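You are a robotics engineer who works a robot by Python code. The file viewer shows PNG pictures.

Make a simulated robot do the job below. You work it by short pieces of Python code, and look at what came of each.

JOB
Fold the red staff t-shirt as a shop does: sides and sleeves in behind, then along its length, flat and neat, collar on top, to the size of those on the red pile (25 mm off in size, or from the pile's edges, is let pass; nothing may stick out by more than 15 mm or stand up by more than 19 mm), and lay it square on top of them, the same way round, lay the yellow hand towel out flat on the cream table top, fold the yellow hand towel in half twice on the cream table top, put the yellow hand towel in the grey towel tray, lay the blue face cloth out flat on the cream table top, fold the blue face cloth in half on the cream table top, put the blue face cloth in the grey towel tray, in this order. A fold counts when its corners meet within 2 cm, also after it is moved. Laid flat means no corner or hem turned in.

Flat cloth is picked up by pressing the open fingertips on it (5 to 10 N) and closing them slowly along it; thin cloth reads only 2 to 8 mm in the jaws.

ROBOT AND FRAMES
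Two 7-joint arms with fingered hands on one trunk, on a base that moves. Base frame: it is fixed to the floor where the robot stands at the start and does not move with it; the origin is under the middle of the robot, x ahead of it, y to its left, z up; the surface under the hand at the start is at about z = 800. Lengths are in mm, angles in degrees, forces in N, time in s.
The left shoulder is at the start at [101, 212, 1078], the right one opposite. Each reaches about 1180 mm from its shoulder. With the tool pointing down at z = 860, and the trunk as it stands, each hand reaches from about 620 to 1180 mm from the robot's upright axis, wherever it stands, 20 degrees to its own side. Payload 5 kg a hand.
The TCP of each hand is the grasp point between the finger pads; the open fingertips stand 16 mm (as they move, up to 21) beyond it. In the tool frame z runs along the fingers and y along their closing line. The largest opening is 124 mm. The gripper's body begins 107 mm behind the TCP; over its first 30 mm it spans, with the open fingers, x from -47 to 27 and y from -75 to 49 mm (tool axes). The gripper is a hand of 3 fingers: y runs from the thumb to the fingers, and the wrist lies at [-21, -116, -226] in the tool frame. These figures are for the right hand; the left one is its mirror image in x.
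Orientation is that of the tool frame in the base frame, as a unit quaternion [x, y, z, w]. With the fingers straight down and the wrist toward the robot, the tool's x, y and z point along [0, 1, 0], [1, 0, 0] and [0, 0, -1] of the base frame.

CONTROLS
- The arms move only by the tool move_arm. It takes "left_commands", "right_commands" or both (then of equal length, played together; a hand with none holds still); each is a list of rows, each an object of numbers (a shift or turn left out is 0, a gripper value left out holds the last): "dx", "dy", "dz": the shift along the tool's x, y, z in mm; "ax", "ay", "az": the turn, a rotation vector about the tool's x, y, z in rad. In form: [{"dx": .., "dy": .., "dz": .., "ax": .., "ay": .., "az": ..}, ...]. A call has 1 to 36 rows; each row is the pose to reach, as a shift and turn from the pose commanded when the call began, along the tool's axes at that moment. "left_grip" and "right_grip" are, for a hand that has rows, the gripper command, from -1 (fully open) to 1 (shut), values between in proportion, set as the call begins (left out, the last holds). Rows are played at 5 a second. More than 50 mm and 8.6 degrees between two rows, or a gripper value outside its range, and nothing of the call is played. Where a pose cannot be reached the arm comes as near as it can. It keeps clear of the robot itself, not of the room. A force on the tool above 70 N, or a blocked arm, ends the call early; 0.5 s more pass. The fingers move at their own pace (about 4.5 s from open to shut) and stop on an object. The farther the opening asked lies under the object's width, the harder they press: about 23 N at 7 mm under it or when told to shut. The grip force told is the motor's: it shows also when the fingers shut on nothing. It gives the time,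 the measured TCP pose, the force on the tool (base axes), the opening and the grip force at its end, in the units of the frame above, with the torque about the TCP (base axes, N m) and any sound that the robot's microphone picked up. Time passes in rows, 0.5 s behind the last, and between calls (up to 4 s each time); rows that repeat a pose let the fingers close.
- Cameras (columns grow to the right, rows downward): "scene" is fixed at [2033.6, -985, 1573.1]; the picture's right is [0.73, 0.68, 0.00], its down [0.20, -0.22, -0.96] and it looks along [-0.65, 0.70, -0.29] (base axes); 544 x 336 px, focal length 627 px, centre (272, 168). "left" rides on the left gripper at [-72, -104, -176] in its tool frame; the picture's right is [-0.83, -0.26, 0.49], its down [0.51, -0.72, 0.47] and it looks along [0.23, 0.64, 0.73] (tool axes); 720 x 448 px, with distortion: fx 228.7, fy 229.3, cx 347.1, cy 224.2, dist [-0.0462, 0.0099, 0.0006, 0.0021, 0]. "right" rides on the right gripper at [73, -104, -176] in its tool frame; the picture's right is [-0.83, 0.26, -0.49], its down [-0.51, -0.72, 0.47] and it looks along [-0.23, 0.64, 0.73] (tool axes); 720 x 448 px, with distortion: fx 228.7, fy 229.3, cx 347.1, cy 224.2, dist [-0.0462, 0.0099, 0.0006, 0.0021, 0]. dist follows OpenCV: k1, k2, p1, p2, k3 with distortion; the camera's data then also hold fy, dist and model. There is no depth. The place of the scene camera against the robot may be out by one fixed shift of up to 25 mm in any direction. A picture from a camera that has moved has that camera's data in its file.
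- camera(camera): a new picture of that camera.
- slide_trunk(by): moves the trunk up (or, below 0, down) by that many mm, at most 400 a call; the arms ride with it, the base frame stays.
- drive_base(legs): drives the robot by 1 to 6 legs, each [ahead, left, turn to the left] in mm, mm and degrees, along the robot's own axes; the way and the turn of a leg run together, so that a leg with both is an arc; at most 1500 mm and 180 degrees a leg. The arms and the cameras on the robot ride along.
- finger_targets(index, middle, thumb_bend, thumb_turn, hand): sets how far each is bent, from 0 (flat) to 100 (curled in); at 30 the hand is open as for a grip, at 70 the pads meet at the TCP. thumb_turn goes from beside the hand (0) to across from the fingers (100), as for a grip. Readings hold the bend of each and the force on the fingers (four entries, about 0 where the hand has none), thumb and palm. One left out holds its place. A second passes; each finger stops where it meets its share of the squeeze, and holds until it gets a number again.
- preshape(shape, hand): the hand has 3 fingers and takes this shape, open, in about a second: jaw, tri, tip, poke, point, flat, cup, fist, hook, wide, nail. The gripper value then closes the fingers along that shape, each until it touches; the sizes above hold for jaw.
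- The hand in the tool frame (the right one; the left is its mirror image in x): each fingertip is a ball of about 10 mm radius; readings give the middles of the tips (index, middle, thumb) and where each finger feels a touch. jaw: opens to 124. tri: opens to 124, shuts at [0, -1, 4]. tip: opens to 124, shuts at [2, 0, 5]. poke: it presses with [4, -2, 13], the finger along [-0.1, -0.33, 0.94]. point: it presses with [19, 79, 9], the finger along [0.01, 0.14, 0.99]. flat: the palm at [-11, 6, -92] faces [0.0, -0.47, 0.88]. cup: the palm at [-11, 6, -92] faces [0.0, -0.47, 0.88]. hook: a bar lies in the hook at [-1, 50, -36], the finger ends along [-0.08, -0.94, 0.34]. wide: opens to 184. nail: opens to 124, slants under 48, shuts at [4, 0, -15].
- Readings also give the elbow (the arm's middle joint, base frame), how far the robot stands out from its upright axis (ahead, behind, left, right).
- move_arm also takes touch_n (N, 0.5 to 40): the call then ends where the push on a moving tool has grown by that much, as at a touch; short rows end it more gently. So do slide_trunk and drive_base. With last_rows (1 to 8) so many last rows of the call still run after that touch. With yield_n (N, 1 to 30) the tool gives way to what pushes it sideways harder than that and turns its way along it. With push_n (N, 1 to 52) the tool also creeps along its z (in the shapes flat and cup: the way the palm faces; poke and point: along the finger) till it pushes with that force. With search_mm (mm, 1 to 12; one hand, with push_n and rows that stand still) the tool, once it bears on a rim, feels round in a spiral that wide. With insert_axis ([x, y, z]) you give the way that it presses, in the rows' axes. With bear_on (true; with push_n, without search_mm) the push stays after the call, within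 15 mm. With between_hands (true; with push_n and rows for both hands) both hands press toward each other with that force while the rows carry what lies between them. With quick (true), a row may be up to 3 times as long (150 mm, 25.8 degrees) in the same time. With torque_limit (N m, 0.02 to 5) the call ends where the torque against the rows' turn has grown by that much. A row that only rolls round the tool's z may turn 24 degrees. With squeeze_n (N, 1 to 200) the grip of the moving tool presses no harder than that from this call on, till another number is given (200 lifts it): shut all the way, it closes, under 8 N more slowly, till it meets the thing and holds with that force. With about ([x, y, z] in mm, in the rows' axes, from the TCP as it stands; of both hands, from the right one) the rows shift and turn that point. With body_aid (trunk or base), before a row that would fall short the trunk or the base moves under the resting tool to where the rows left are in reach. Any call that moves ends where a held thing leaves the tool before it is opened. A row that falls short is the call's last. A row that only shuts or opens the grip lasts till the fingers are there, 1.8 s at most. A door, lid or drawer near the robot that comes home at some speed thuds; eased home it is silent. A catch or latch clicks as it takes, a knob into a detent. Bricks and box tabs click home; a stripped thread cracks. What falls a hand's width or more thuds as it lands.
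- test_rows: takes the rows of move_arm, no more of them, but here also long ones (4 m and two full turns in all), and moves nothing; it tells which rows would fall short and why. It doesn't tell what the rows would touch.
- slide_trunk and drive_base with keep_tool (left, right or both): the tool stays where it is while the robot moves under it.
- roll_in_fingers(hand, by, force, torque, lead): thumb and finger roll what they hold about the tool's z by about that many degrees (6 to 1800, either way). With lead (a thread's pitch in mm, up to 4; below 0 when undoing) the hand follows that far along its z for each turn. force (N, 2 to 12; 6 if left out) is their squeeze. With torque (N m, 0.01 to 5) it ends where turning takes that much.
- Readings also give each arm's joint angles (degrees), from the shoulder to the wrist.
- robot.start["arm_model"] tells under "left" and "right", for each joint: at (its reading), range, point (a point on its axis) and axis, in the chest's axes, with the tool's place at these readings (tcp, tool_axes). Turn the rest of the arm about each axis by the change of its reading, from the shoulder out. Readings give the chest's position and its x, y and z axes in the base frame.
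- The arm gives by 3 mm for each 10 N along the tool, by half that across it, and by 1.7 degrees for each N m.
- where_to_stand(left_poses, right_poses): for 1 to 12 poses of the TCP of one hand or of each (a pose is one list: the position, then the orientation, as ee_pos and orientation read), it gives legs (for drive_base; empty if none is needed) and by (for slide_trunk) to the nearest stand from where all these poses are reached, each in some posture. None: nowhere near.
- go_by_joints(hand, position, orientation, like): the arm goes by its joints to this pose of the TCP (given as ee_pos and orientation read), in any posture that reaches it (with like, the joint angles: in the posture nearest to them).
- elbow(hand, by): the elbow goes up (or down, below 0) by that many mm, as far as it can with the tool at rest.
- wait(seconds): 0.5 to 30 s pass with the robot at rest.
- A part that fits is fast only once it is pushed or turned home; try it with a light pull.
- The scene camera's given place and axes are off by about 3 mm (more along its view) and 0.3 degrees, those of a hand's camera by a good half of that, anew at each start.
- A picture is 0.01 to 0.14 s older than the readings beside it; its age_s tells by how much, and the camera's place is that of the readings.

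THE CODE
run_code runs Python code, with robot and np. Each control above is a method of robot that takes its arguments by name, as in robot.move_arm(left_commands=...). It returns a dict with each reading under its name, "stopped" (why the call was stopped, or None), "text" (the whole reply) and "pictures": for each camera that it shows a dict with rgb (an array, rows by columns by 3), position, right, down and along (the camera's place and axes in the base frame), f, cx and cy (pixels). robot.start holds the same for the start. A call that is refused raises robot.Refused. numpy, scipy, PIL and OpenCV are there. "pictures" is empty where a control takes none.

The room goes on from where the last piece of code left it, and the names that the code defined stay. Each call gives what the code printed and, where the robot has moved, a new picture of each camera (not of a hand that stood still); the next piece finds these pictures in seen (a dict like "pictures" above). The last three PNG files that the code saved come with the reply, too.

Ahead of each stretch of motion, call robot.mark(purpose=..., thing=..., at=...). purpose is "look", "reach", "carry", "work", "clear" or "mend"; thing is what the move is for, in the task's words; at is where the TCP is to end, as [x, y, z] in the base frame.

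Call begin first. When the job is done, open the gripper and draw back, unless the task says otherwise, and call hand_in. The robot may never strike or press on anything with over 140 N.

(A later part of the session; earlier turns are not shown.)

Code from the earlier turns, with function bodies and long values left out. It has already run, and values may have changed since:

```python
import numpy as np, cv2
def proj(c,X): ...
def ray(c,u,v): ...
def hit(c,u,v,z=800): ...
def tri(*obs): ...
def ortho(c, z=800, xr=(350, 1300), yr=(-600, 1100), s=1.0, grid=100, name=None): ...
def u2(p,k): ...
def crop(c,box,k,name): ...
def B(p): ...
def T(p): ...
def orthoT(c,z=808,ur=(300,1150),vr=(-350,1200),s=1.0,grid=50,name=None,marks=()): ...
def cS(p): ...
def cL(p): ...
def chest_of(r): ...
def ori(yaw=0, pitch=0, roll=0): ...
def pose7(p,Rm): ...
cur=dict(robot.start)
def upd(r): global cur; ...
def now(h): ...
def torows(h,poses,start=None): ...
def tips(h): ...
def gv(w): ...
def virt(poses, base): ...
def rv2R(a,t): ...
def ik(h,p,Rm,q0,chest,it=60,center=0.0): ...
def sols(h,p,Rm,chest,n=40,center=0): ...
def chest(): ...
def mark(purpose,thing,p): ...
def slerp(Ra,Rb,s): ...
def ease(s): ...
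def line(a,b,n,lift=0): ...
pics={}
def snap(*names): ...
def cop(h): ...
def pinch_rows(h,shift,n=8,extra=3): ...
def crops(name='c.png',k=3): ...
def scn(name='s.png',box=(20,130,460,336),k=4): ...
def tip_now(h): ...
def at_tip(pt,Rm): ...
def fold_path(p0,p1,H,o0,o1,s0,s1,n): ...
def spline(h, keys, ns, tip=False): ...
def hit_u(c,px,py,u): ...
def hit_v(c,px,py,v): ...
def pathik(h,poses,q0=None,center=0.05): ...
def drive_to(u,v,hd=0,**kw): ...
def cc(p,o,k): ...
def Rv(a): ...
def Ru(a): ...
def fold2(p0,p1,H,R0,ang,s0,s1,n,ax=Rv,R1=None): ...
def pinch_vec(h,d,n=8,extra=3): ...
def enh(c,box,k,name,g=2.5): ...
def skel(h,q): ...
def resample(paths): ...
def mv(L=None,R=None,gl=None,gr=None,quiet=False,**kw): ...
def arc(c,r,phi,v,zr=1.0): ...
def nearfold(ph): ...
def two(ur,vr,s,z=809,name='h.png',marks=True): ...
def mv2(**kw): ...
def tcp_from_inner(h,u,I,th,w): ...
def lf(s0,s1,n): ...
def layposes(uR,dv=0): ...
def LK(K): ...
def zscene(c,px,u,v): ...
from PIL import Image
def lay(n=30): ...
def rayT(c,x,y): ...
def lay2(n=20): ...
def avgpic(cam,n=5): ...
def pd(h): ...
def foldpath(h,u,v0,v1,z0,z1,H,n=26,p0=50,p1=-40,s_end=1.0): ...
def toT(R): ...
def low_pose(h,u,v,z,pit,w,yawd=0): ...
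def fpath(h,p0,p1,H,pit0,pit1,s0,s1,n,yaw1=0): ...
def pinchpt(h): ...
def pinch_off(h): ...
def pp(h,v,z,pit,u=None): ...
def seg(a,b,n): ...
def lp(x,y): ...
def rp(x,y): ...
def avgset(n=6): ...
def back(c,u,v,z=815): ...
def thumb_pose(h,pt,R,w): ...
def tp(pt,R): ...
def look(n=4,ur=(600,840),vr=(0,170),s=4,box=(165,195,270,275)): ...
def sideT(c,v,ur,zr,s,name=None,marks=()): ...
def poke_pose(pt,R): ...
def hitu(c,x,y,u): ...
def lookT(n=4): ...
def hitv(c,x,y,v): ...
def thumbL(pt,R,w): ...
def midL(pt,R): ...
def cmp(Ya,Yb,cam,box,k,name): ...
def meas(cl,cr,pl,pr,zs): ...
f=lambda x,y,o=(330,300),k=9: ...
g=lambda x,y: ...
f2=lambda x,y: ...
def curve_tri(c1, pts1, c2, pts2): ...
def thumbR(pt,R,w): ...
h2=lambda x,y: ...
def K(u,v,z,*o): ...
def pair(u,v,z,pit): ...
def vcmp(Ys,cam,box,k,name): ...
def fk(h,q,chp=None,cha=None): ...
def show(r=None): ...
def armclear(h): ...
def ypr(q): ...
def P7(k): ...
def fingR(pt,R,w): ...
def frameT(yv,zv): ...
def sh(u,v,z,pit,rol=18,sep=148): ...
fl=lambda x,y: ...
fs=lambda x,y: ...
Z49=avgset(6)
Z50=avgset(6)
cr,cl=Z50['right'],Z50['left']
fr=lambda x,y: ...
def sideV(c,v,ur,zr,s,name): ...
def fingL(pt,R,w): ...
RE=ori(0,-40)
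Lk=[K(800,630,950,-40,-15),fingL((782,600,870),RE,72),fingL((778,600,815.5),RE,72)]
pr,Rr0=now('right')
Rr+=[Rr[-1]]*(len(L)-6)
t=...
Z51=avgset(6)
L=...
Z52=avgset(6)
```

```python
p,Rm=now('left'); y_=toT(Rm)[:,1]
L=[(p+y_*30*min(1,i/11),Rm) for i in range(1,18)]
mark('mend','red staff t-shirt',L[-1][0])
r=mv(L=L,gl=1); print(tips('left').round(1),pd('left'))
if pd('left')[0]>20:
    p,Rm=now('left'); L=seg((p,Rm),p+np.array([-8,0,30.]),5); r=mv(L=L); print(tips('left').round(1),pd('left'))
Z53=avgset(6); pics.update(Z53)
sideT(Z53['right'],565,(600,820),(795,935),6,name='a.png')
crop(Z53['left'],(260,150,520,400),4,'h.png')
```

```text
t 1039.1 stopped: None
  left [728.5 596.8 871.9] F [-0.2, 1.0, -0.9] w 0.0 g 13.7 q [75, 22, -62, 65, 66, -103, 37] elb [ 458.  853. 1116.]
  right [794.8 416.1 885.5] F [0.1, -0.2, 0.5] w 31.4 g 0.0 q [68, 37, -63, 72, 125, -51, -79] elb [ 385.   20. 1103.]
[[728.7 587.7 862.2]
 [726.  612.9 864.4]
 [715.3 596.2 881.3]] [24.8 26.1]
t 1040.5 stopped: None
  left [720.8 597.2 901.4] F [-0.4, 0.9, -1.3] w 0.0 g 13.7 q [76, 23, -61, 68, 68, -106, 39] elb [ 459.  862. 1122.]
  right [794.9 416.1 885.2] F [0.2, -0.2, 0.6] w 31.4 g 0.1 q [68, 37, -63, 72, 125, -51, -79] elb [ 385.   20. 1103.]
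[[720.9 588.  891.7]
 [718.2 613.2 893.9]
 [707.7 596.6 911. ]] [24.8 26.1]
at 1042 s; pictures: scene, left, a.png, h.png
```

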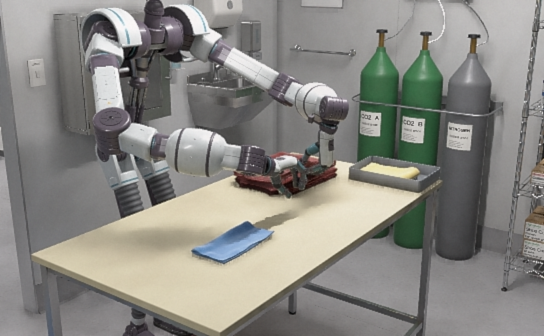

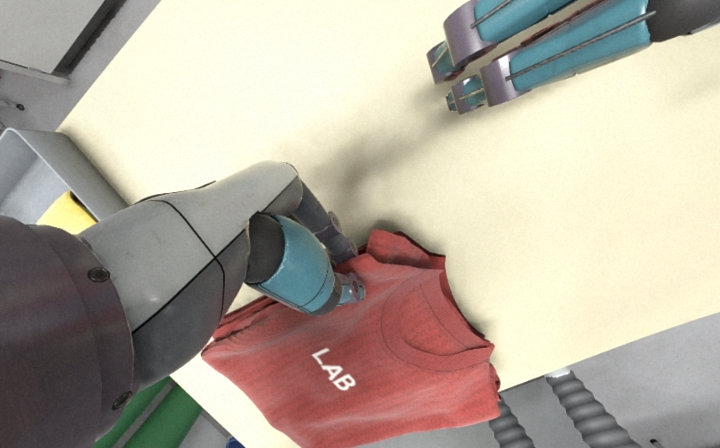

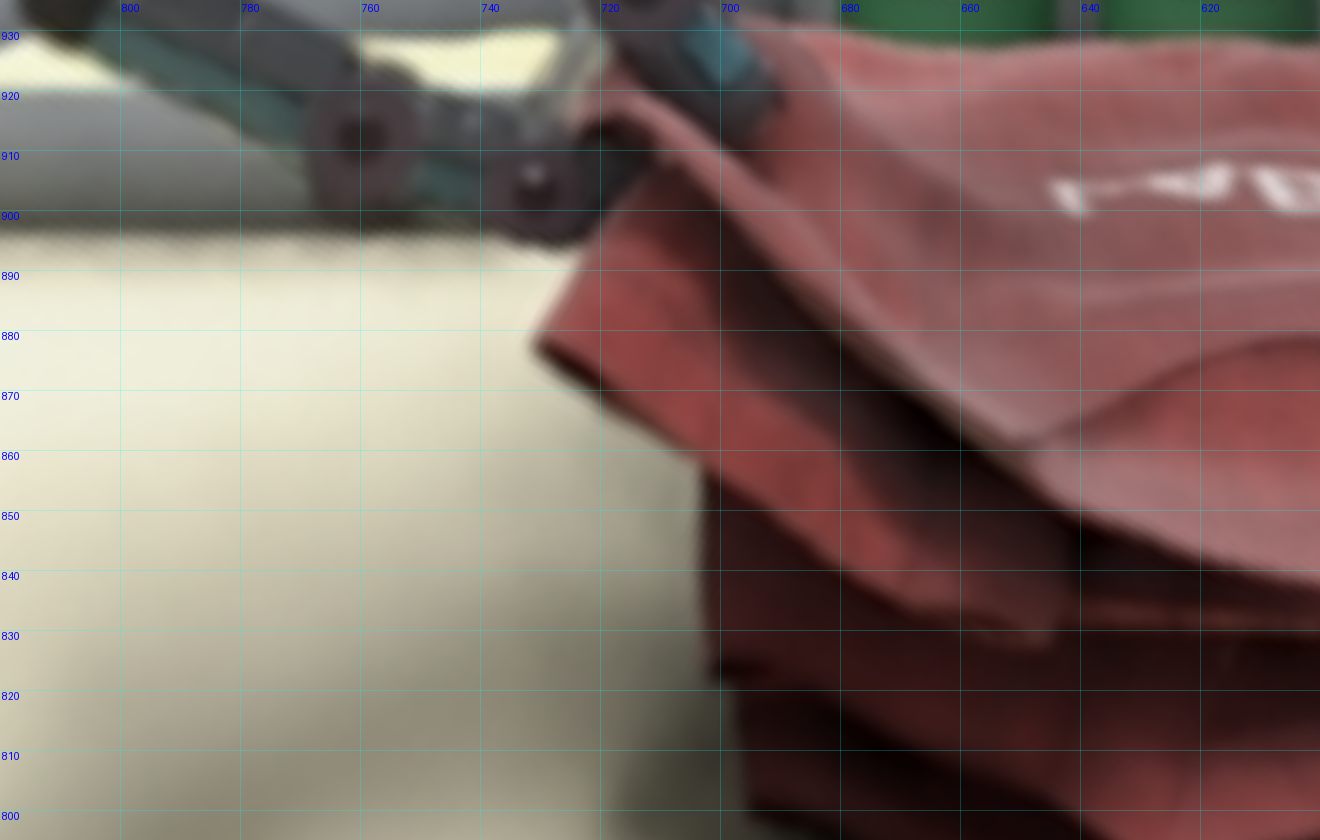

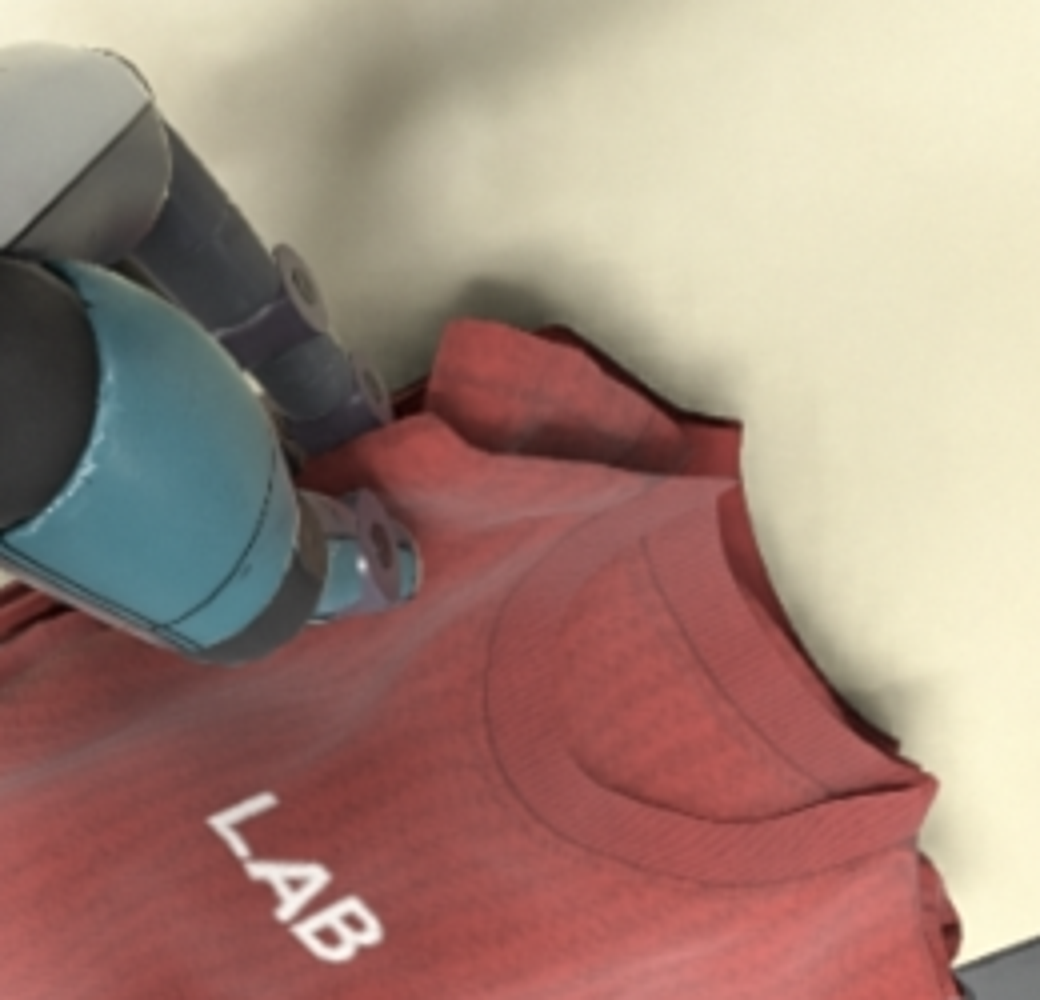

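```python
crop(Z53['right'],(150,110,330,250),8,'a.png')
print(T(Z53['right']['position']),T(Z53['left']['position']))
```

```text
[693.95124438 256.74939225 992.5       ] [ 796.92920688  525.3609133  1092.1       ]
at 1042 s; pictures: a.png
```

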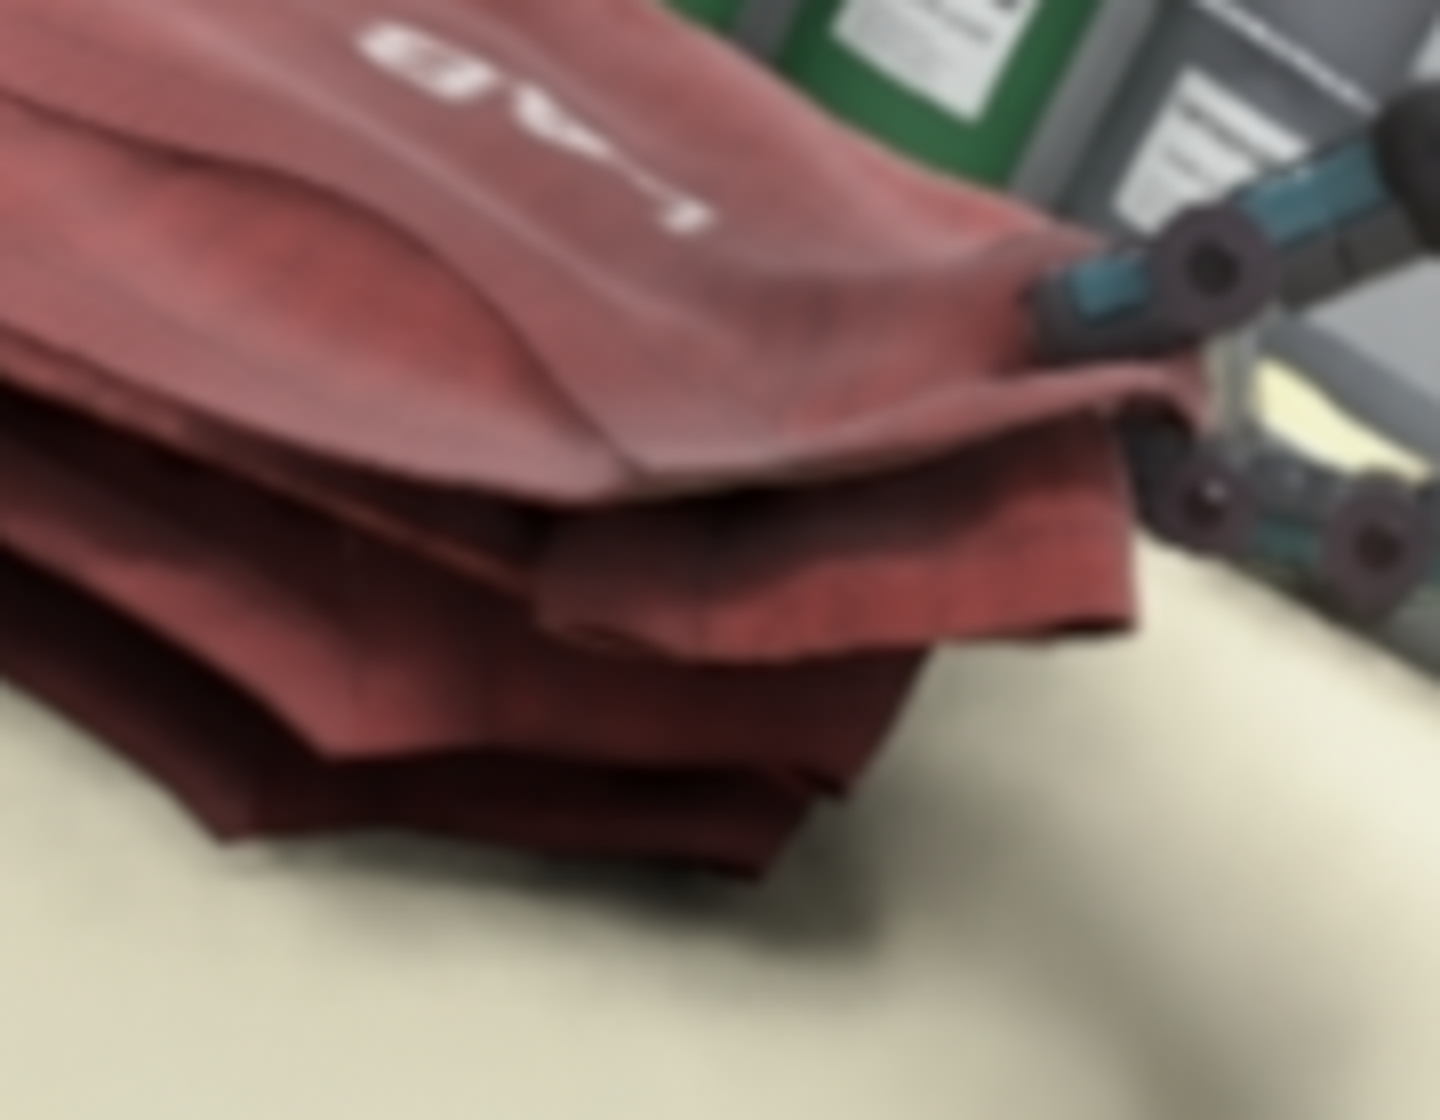

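```python
Z54=avgset(5); pics.update(Z54)
for h in ('left','right'):
    p,R=now(h); print(h, np.round(T(p)), np.round(toT(R),2).tolist(), pd(h))
from PIL import Image
Image.fromarray(Z54['right']['rgb'].astype(np.uint8)).resize((1440,896),Image.LANCZOS).save('r.png')
Image.fromarray(Z54['left']['rgb'].astype(np.uint8)).resize((1440,896),Image.LANCZOS).save('l.png')
Image.fromarray(Z54['scene']['rgb'].astype(np.uint8)).crop((170,100,400,240)).resize((1380,840),Image.LANCZOS).save('s.png')
```

```text
left [790. 502. 901.] [[-0.0, 0.61, -0.79], [1.0, -0.0, -0.0], [-0.0, -0.79, -0.61]] [24.8 26.1]
right [841. 313. 885.] [[-0.98, 0.15, 0.08], [0.17, 0.87, 0.46], [-0.0, 0.47, -0.88]] [51.6 54. ]
at 1042 s; pictures: r.png, l.png, s.png
```

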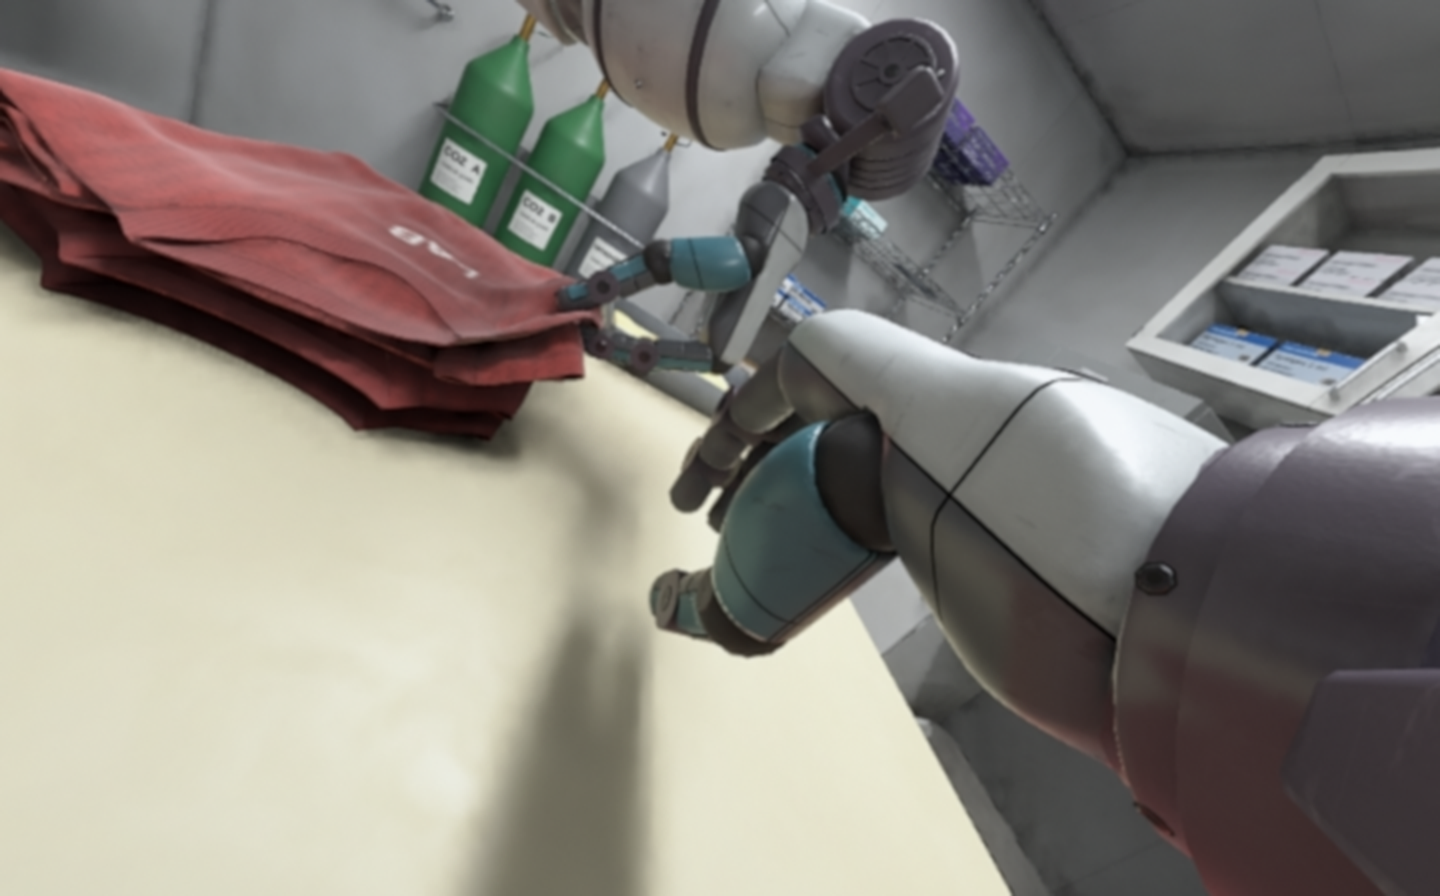

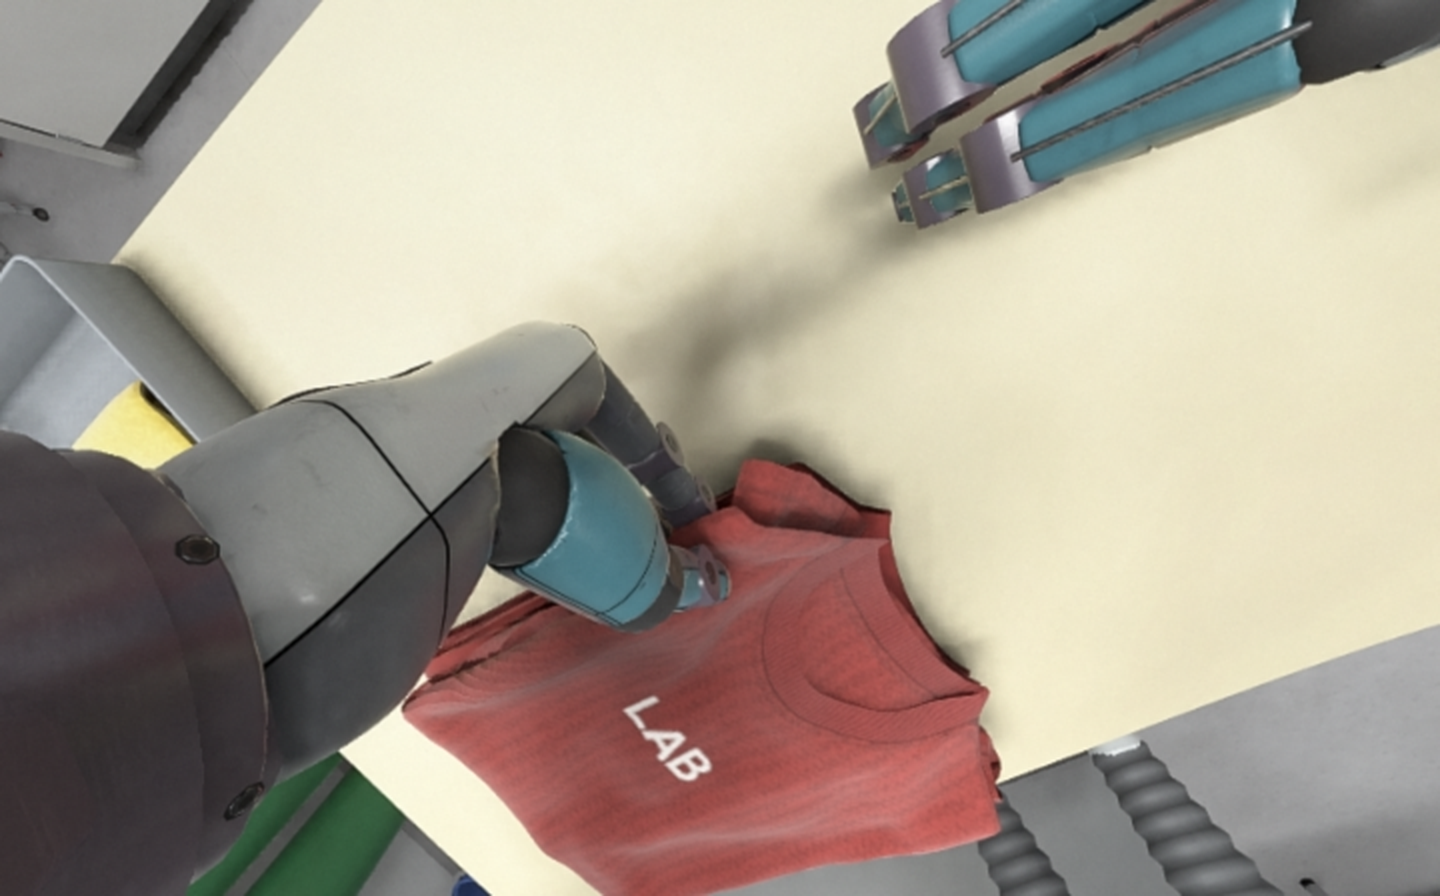

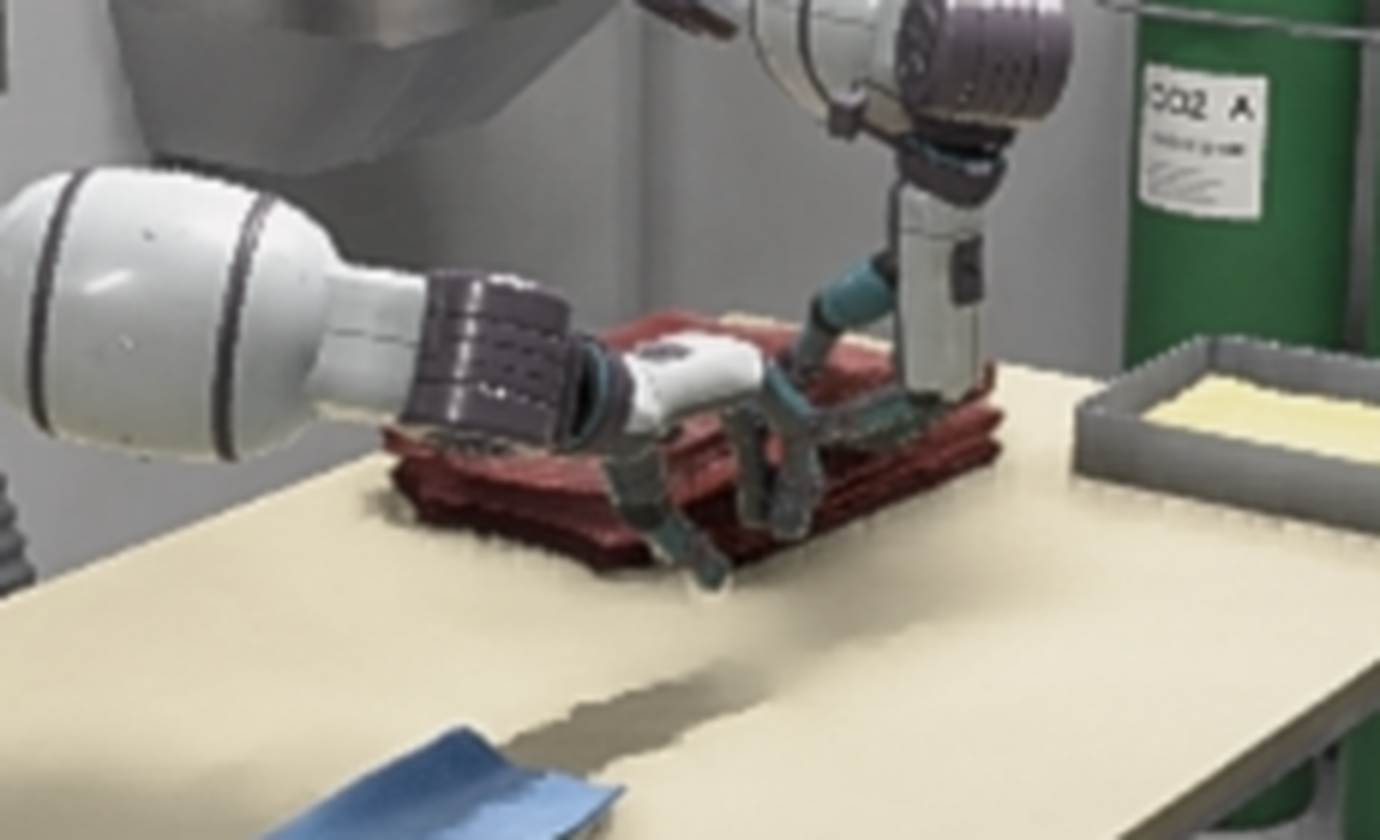

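```python
for h in ('left','right'):
    p,R=now(h); print(h, np.round(p), np.round(tips(h)).tolist(), armclear(h))
sideT(Z54['right'],565,(400,820),(795,945),3.3,name='a.png')
orthoT(Z54['left'],z=865,ur=(380,820),vr=(460,920),s=2.2,grid=50,name='b.png')
crop(Z54['right'],(0,30,330,230),4,'c.png')
```

```text
left [721. 597. 901.] [[721.0, 588.0, 892.0], [718.0, 613.0, 894.0], [708.0, 597.0, 911.0]] [([459.0, 862.0], 1062), ([588.0, 777.0], 1053), ([662.0, 728.0], 1055), ([725.0, 687.0], 1064), ([829.0, 619.0], 1076)]
right [795. 416. 885.] [[791.0, 441.0, 893.0], [815.0, 438.0, 893.0], [791.0, 395.0, 870.0]] [([385.0, 20.0], 1043), ([524.0, 85.0], 1006), ([603.0, 123.0], 991), ([670.0, 155.0], 986), ([780.0, 207.0], 976)]
at 1042 s; pictures: a.png, b.png, c.png
```

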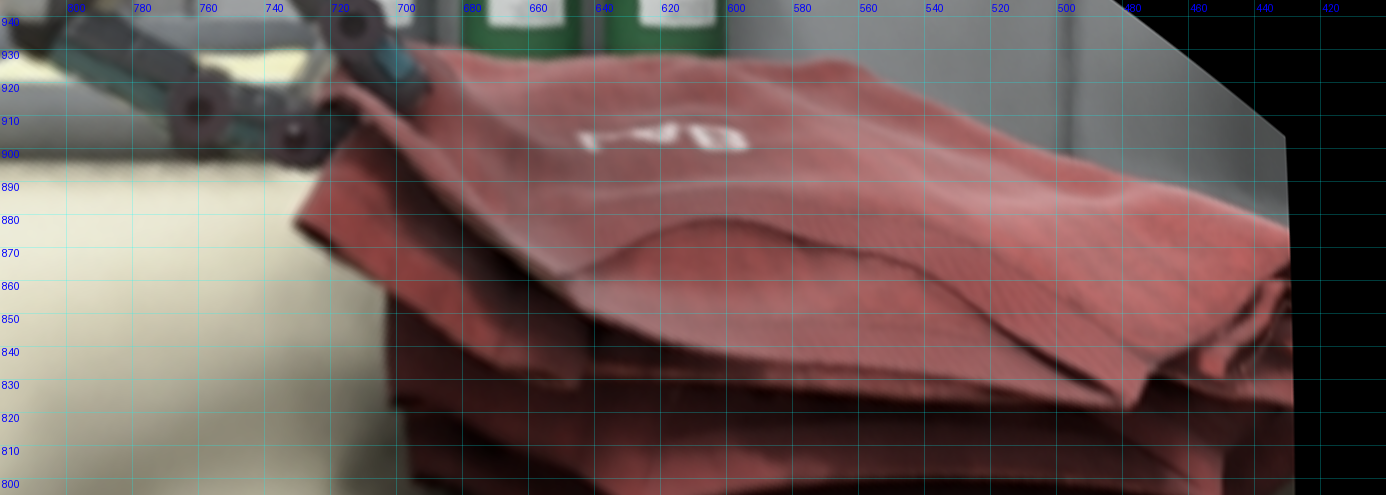

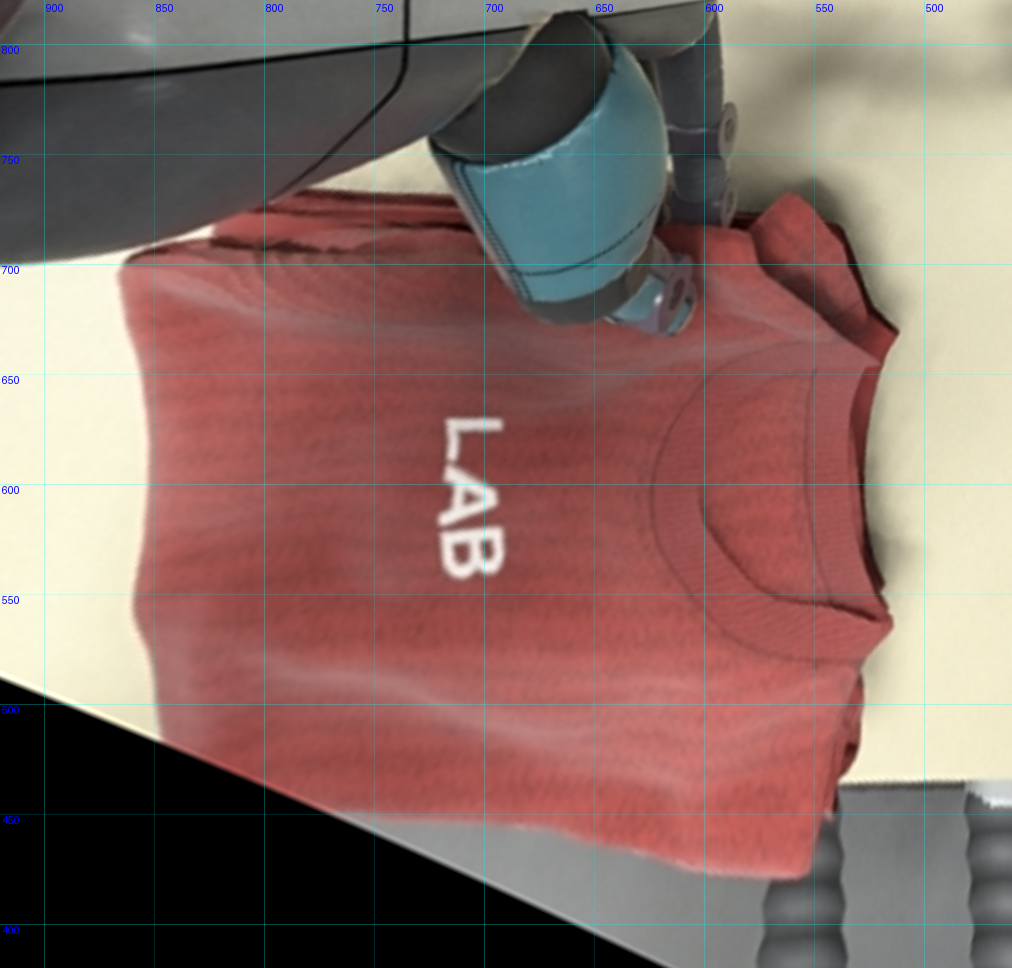

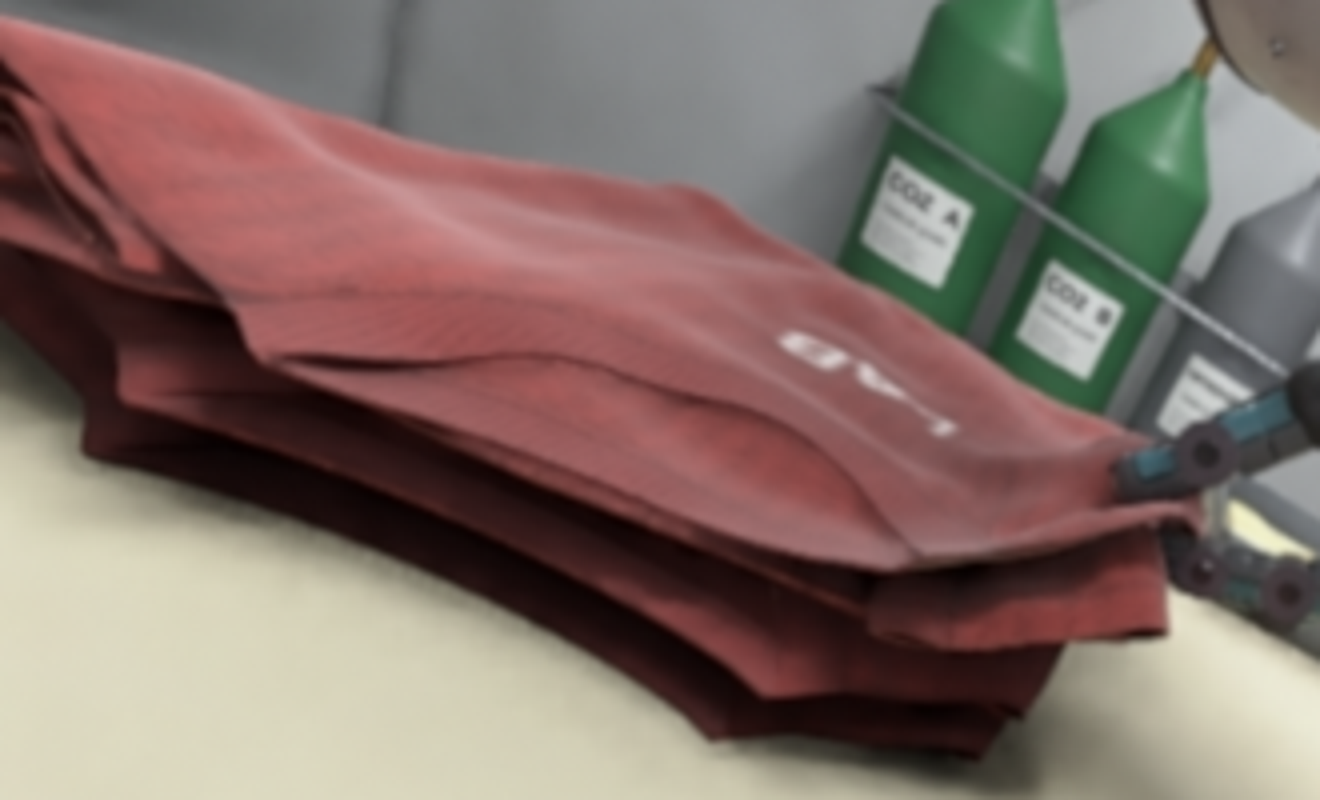

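```python
from scipy.spatial.transform import Rotation as Rot
def tiltR(pitch,tilt,yaw=90):
    p=np.radians(pitch); 
    y=np.array([0,np.cos(p),np.sin(p)]); z=np.array([0,np.sin(p),-np.cos(p)])
    M=Rot.from_euler('z',yaw-90,degrees=True).as_matrix()@Rot.from_euler('y',-tilt,degrees=True).as_matrix()
    return frameT(M@y,M@z)
Rr=tiltR(48,20)
print(np.round(toT(Rr),2))
pre=thumbR(np.array([682,498,872.]),Rr,31)
print(np.round(pre[0]))
mid=(np.array([745,455,905.]),tiltR(38,10,86))
path=spline('right',[mid,pre],[6,6])
r=robot.test_rows(right_commands=torows('right',path)); print(r['text'][:600])
wr=pre[0]+toT(Rr)@np.array([-21,-116,-226.]); print('wrist',np.round(wr), 'cam',np.round(pre[0]+toT(Rr)@np.array([73,-104,-176.])))
```

```text
[[-0.94 -0.25  0.23]
 [-0.    0.67  0.74]
 [-0.34  0.7  -0.63]]
[674. 512. 893.]
every row is in reach
right fingertips at the last pose, as now bent (base frame): [[589.0, 611.0, 905.0], [611.0, 614.0, 913.0], [614.0, 578.0, 874.0]]
wrist [672. 267. 961.] cam [592. 312. 906.]
at 1042 s; pictures: scene
```

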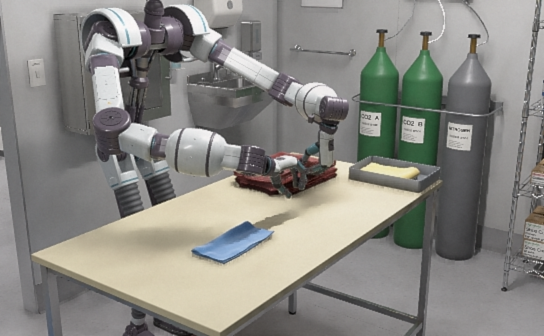

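```python
mark('mend','red staff t-shirt',pre[0])
mv2(R=path)
print(armclear('right'), np.round(tips('right')).tolist())
Z55=avgset(5); pics.update(Z55)
crop(Z55['right'],(130,60,490,300),3.6,'a.png')
crop(Z55['left'],(280,170,540,400),4,'b.png')
```

```text
t 1044.4 stopped: None
  left [721.  597.2 901.7] F [-0.6, 1.0, -1.2] w 0.0 g 13.6 q [75, 23, -61, 68, 68, -106, 39] elb [ 459.  862. 1123.]
  right [674.2 512.  893.7] F [0.3, -0.5, 0.3] w 31.4 g 0.1 q [50, 36, -51, 87, 135, -52, -111] elb [ 305.   26. 1014.]
[([305.0, 26.0], 954), ([433.0, 110.0], 924), ([507.0, 159.0], 914), ([570.0, 199.0], 912), ([673.0, 267.0], 907)] [[661.0, 532.0, 905.0], [684.0, 533.0, 914.0], [682.0, 497.0, 873.0]]
Traceback (most recent call last):
  File "code389", line 5, in <module>
    crop(Z55['right'],(130,60,490,300),3.6,'a.png')
    ~~~~^^^^^^^^^^^^^^^^^^^^^^^^^^^^^^^^^^^^^^^^^^^
  File "code3", line 10, in crop
    I=Image.fromarray(c['rgb']).crop(box); I=I.resize((I.width*k,I.height*k),Image.BICUBIC); I.save(name); return I
                                             ~~~~~~~~^^^^^^^^^^^^^^^^^^^^^^^^^^^^^^^^^^^^^^
TypeError: 'float' object cannot be interpreted as an integer
at 1045 s; pictures: scene, right
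```

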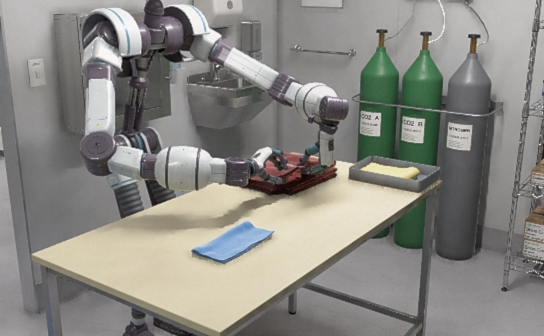

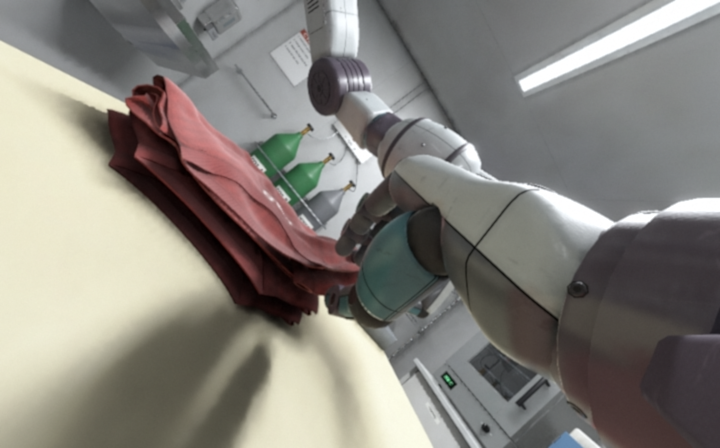

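```python
sideT(Z55['right'],540,(400,780),(795,945),3.6,name='a.png')
crop(Z55['left'],(280,170,540,400),4,'b.png')
```

```text
at 1045 s; pictures: a.png, b.png
```

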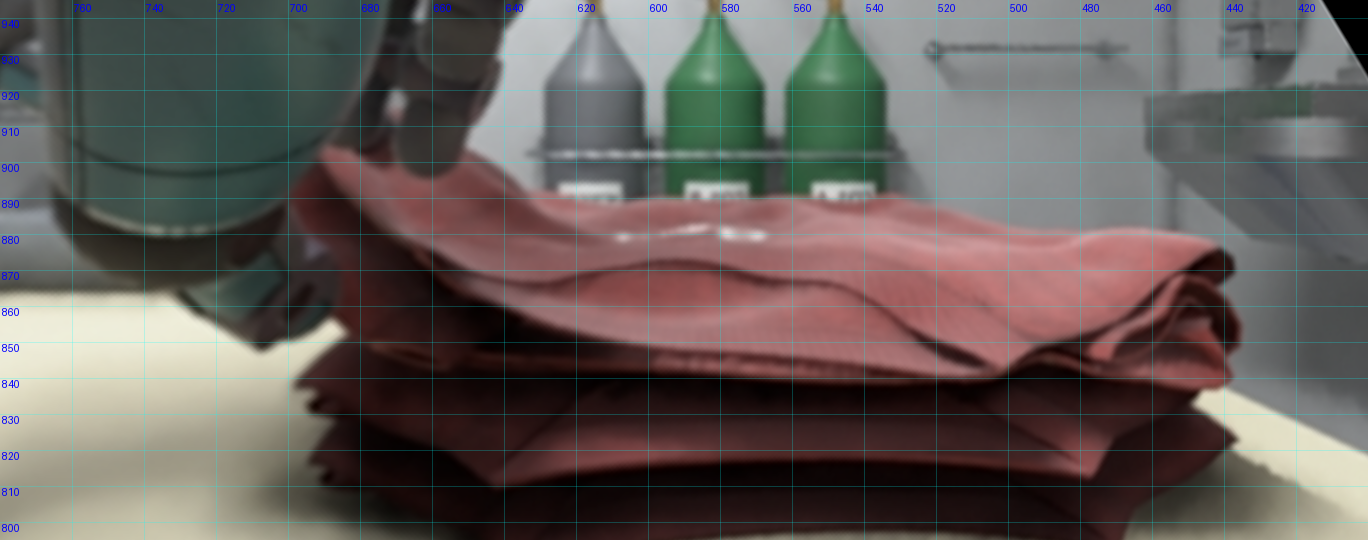

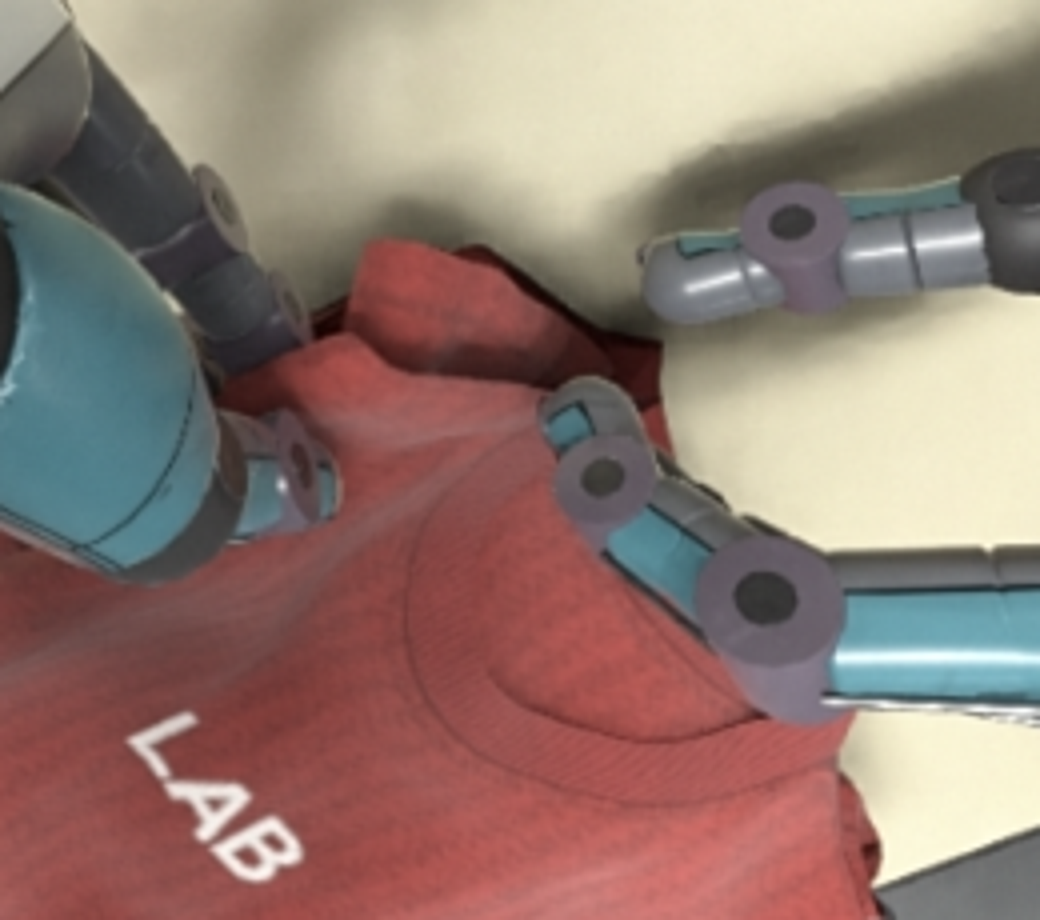

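```python
c=Z55['left']
for nm,(x,y),z in [('thumb',(280+682/4,170+285/4),873),('index',(280+575/4,170+420/4),905)]:
    print(nm,np.round(T(hit(c,x,y,z))))
# shoulder seam by two views
for nm,(xl,yl),(uu,zz) in [('shoulder',(280+350/4,170+333/4),(691,905))]:
    pass
sideT(Z55['right'],560,(620,760),(830,930),8,name='a.png')
orthoT(Z55['left'],z=890,ur=(600,770),vr=(470,640),s=5,grid=10,name='b.png')
```

```text
thumb [684. 501. 873.]
index [684. 538. 905.]
at 1045 s; pictures: a.png, b.png
```

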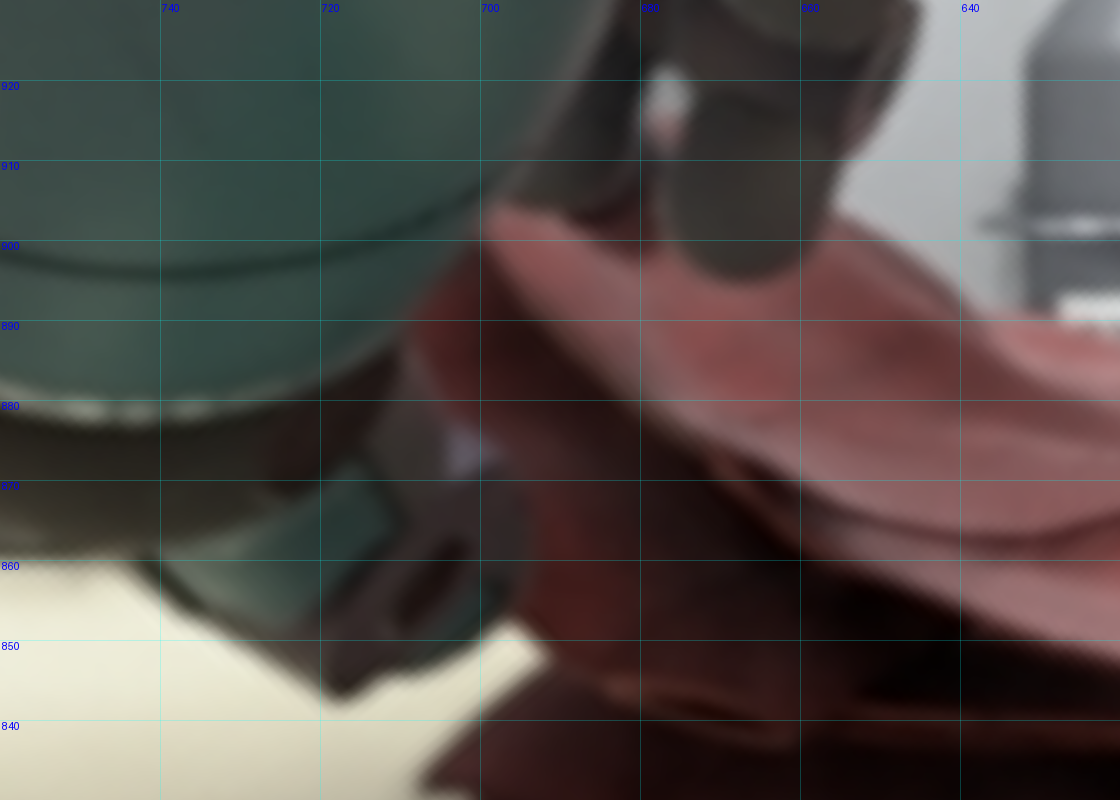

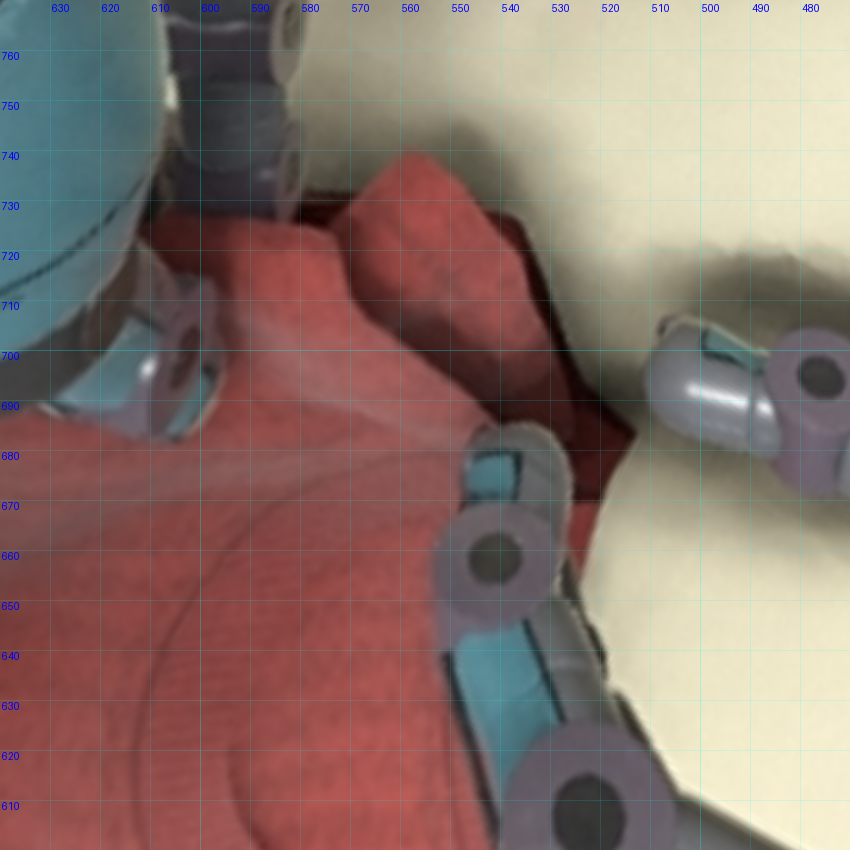

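```python
a=thumbR(np.array([682,520,868.]),Rr,31); b=thumbR(np.array([681,554,869.]),Rr,31)
mark('mend','red staff t-shirt',b[0])
mv2(R=seg(now('right'),a[0],3)+seg(a,b[0],5))
print(np.round(tips('right')).tolist())
Z56=avgset(5); pics.update(Z56)
sideT(Z56['right'],560,(600,760),(830,930),7,name='a.png')
orthoT(Z56['left'],z=890,ur=(600,770),vr=(470,640),s=5,grid=10,name='b.png')
```

```text
t 1046.8 stopped: None
  left [720.8 597.3 901.4] F [-0.4, 1.1, -1.2] w 0.0 g 10.1 q [76, 23, -60, 68, 68, -106, 39] elb [ 459.  862. 1122.]
  right [672.1 568.7 889.9] F [0.0, -0.8, 0.3] w 31.9 g 0.1 q [51, 32, -53, 86, 132, -48, -110] elb [ 320.   58. 1002.]
[[659.0, 589.0, 901.0], [681.0, 589.0, 911.0], [680.0, 554.0, 870.0]]
at 1047 s; pictures: scene, right, a.png, b.png
```

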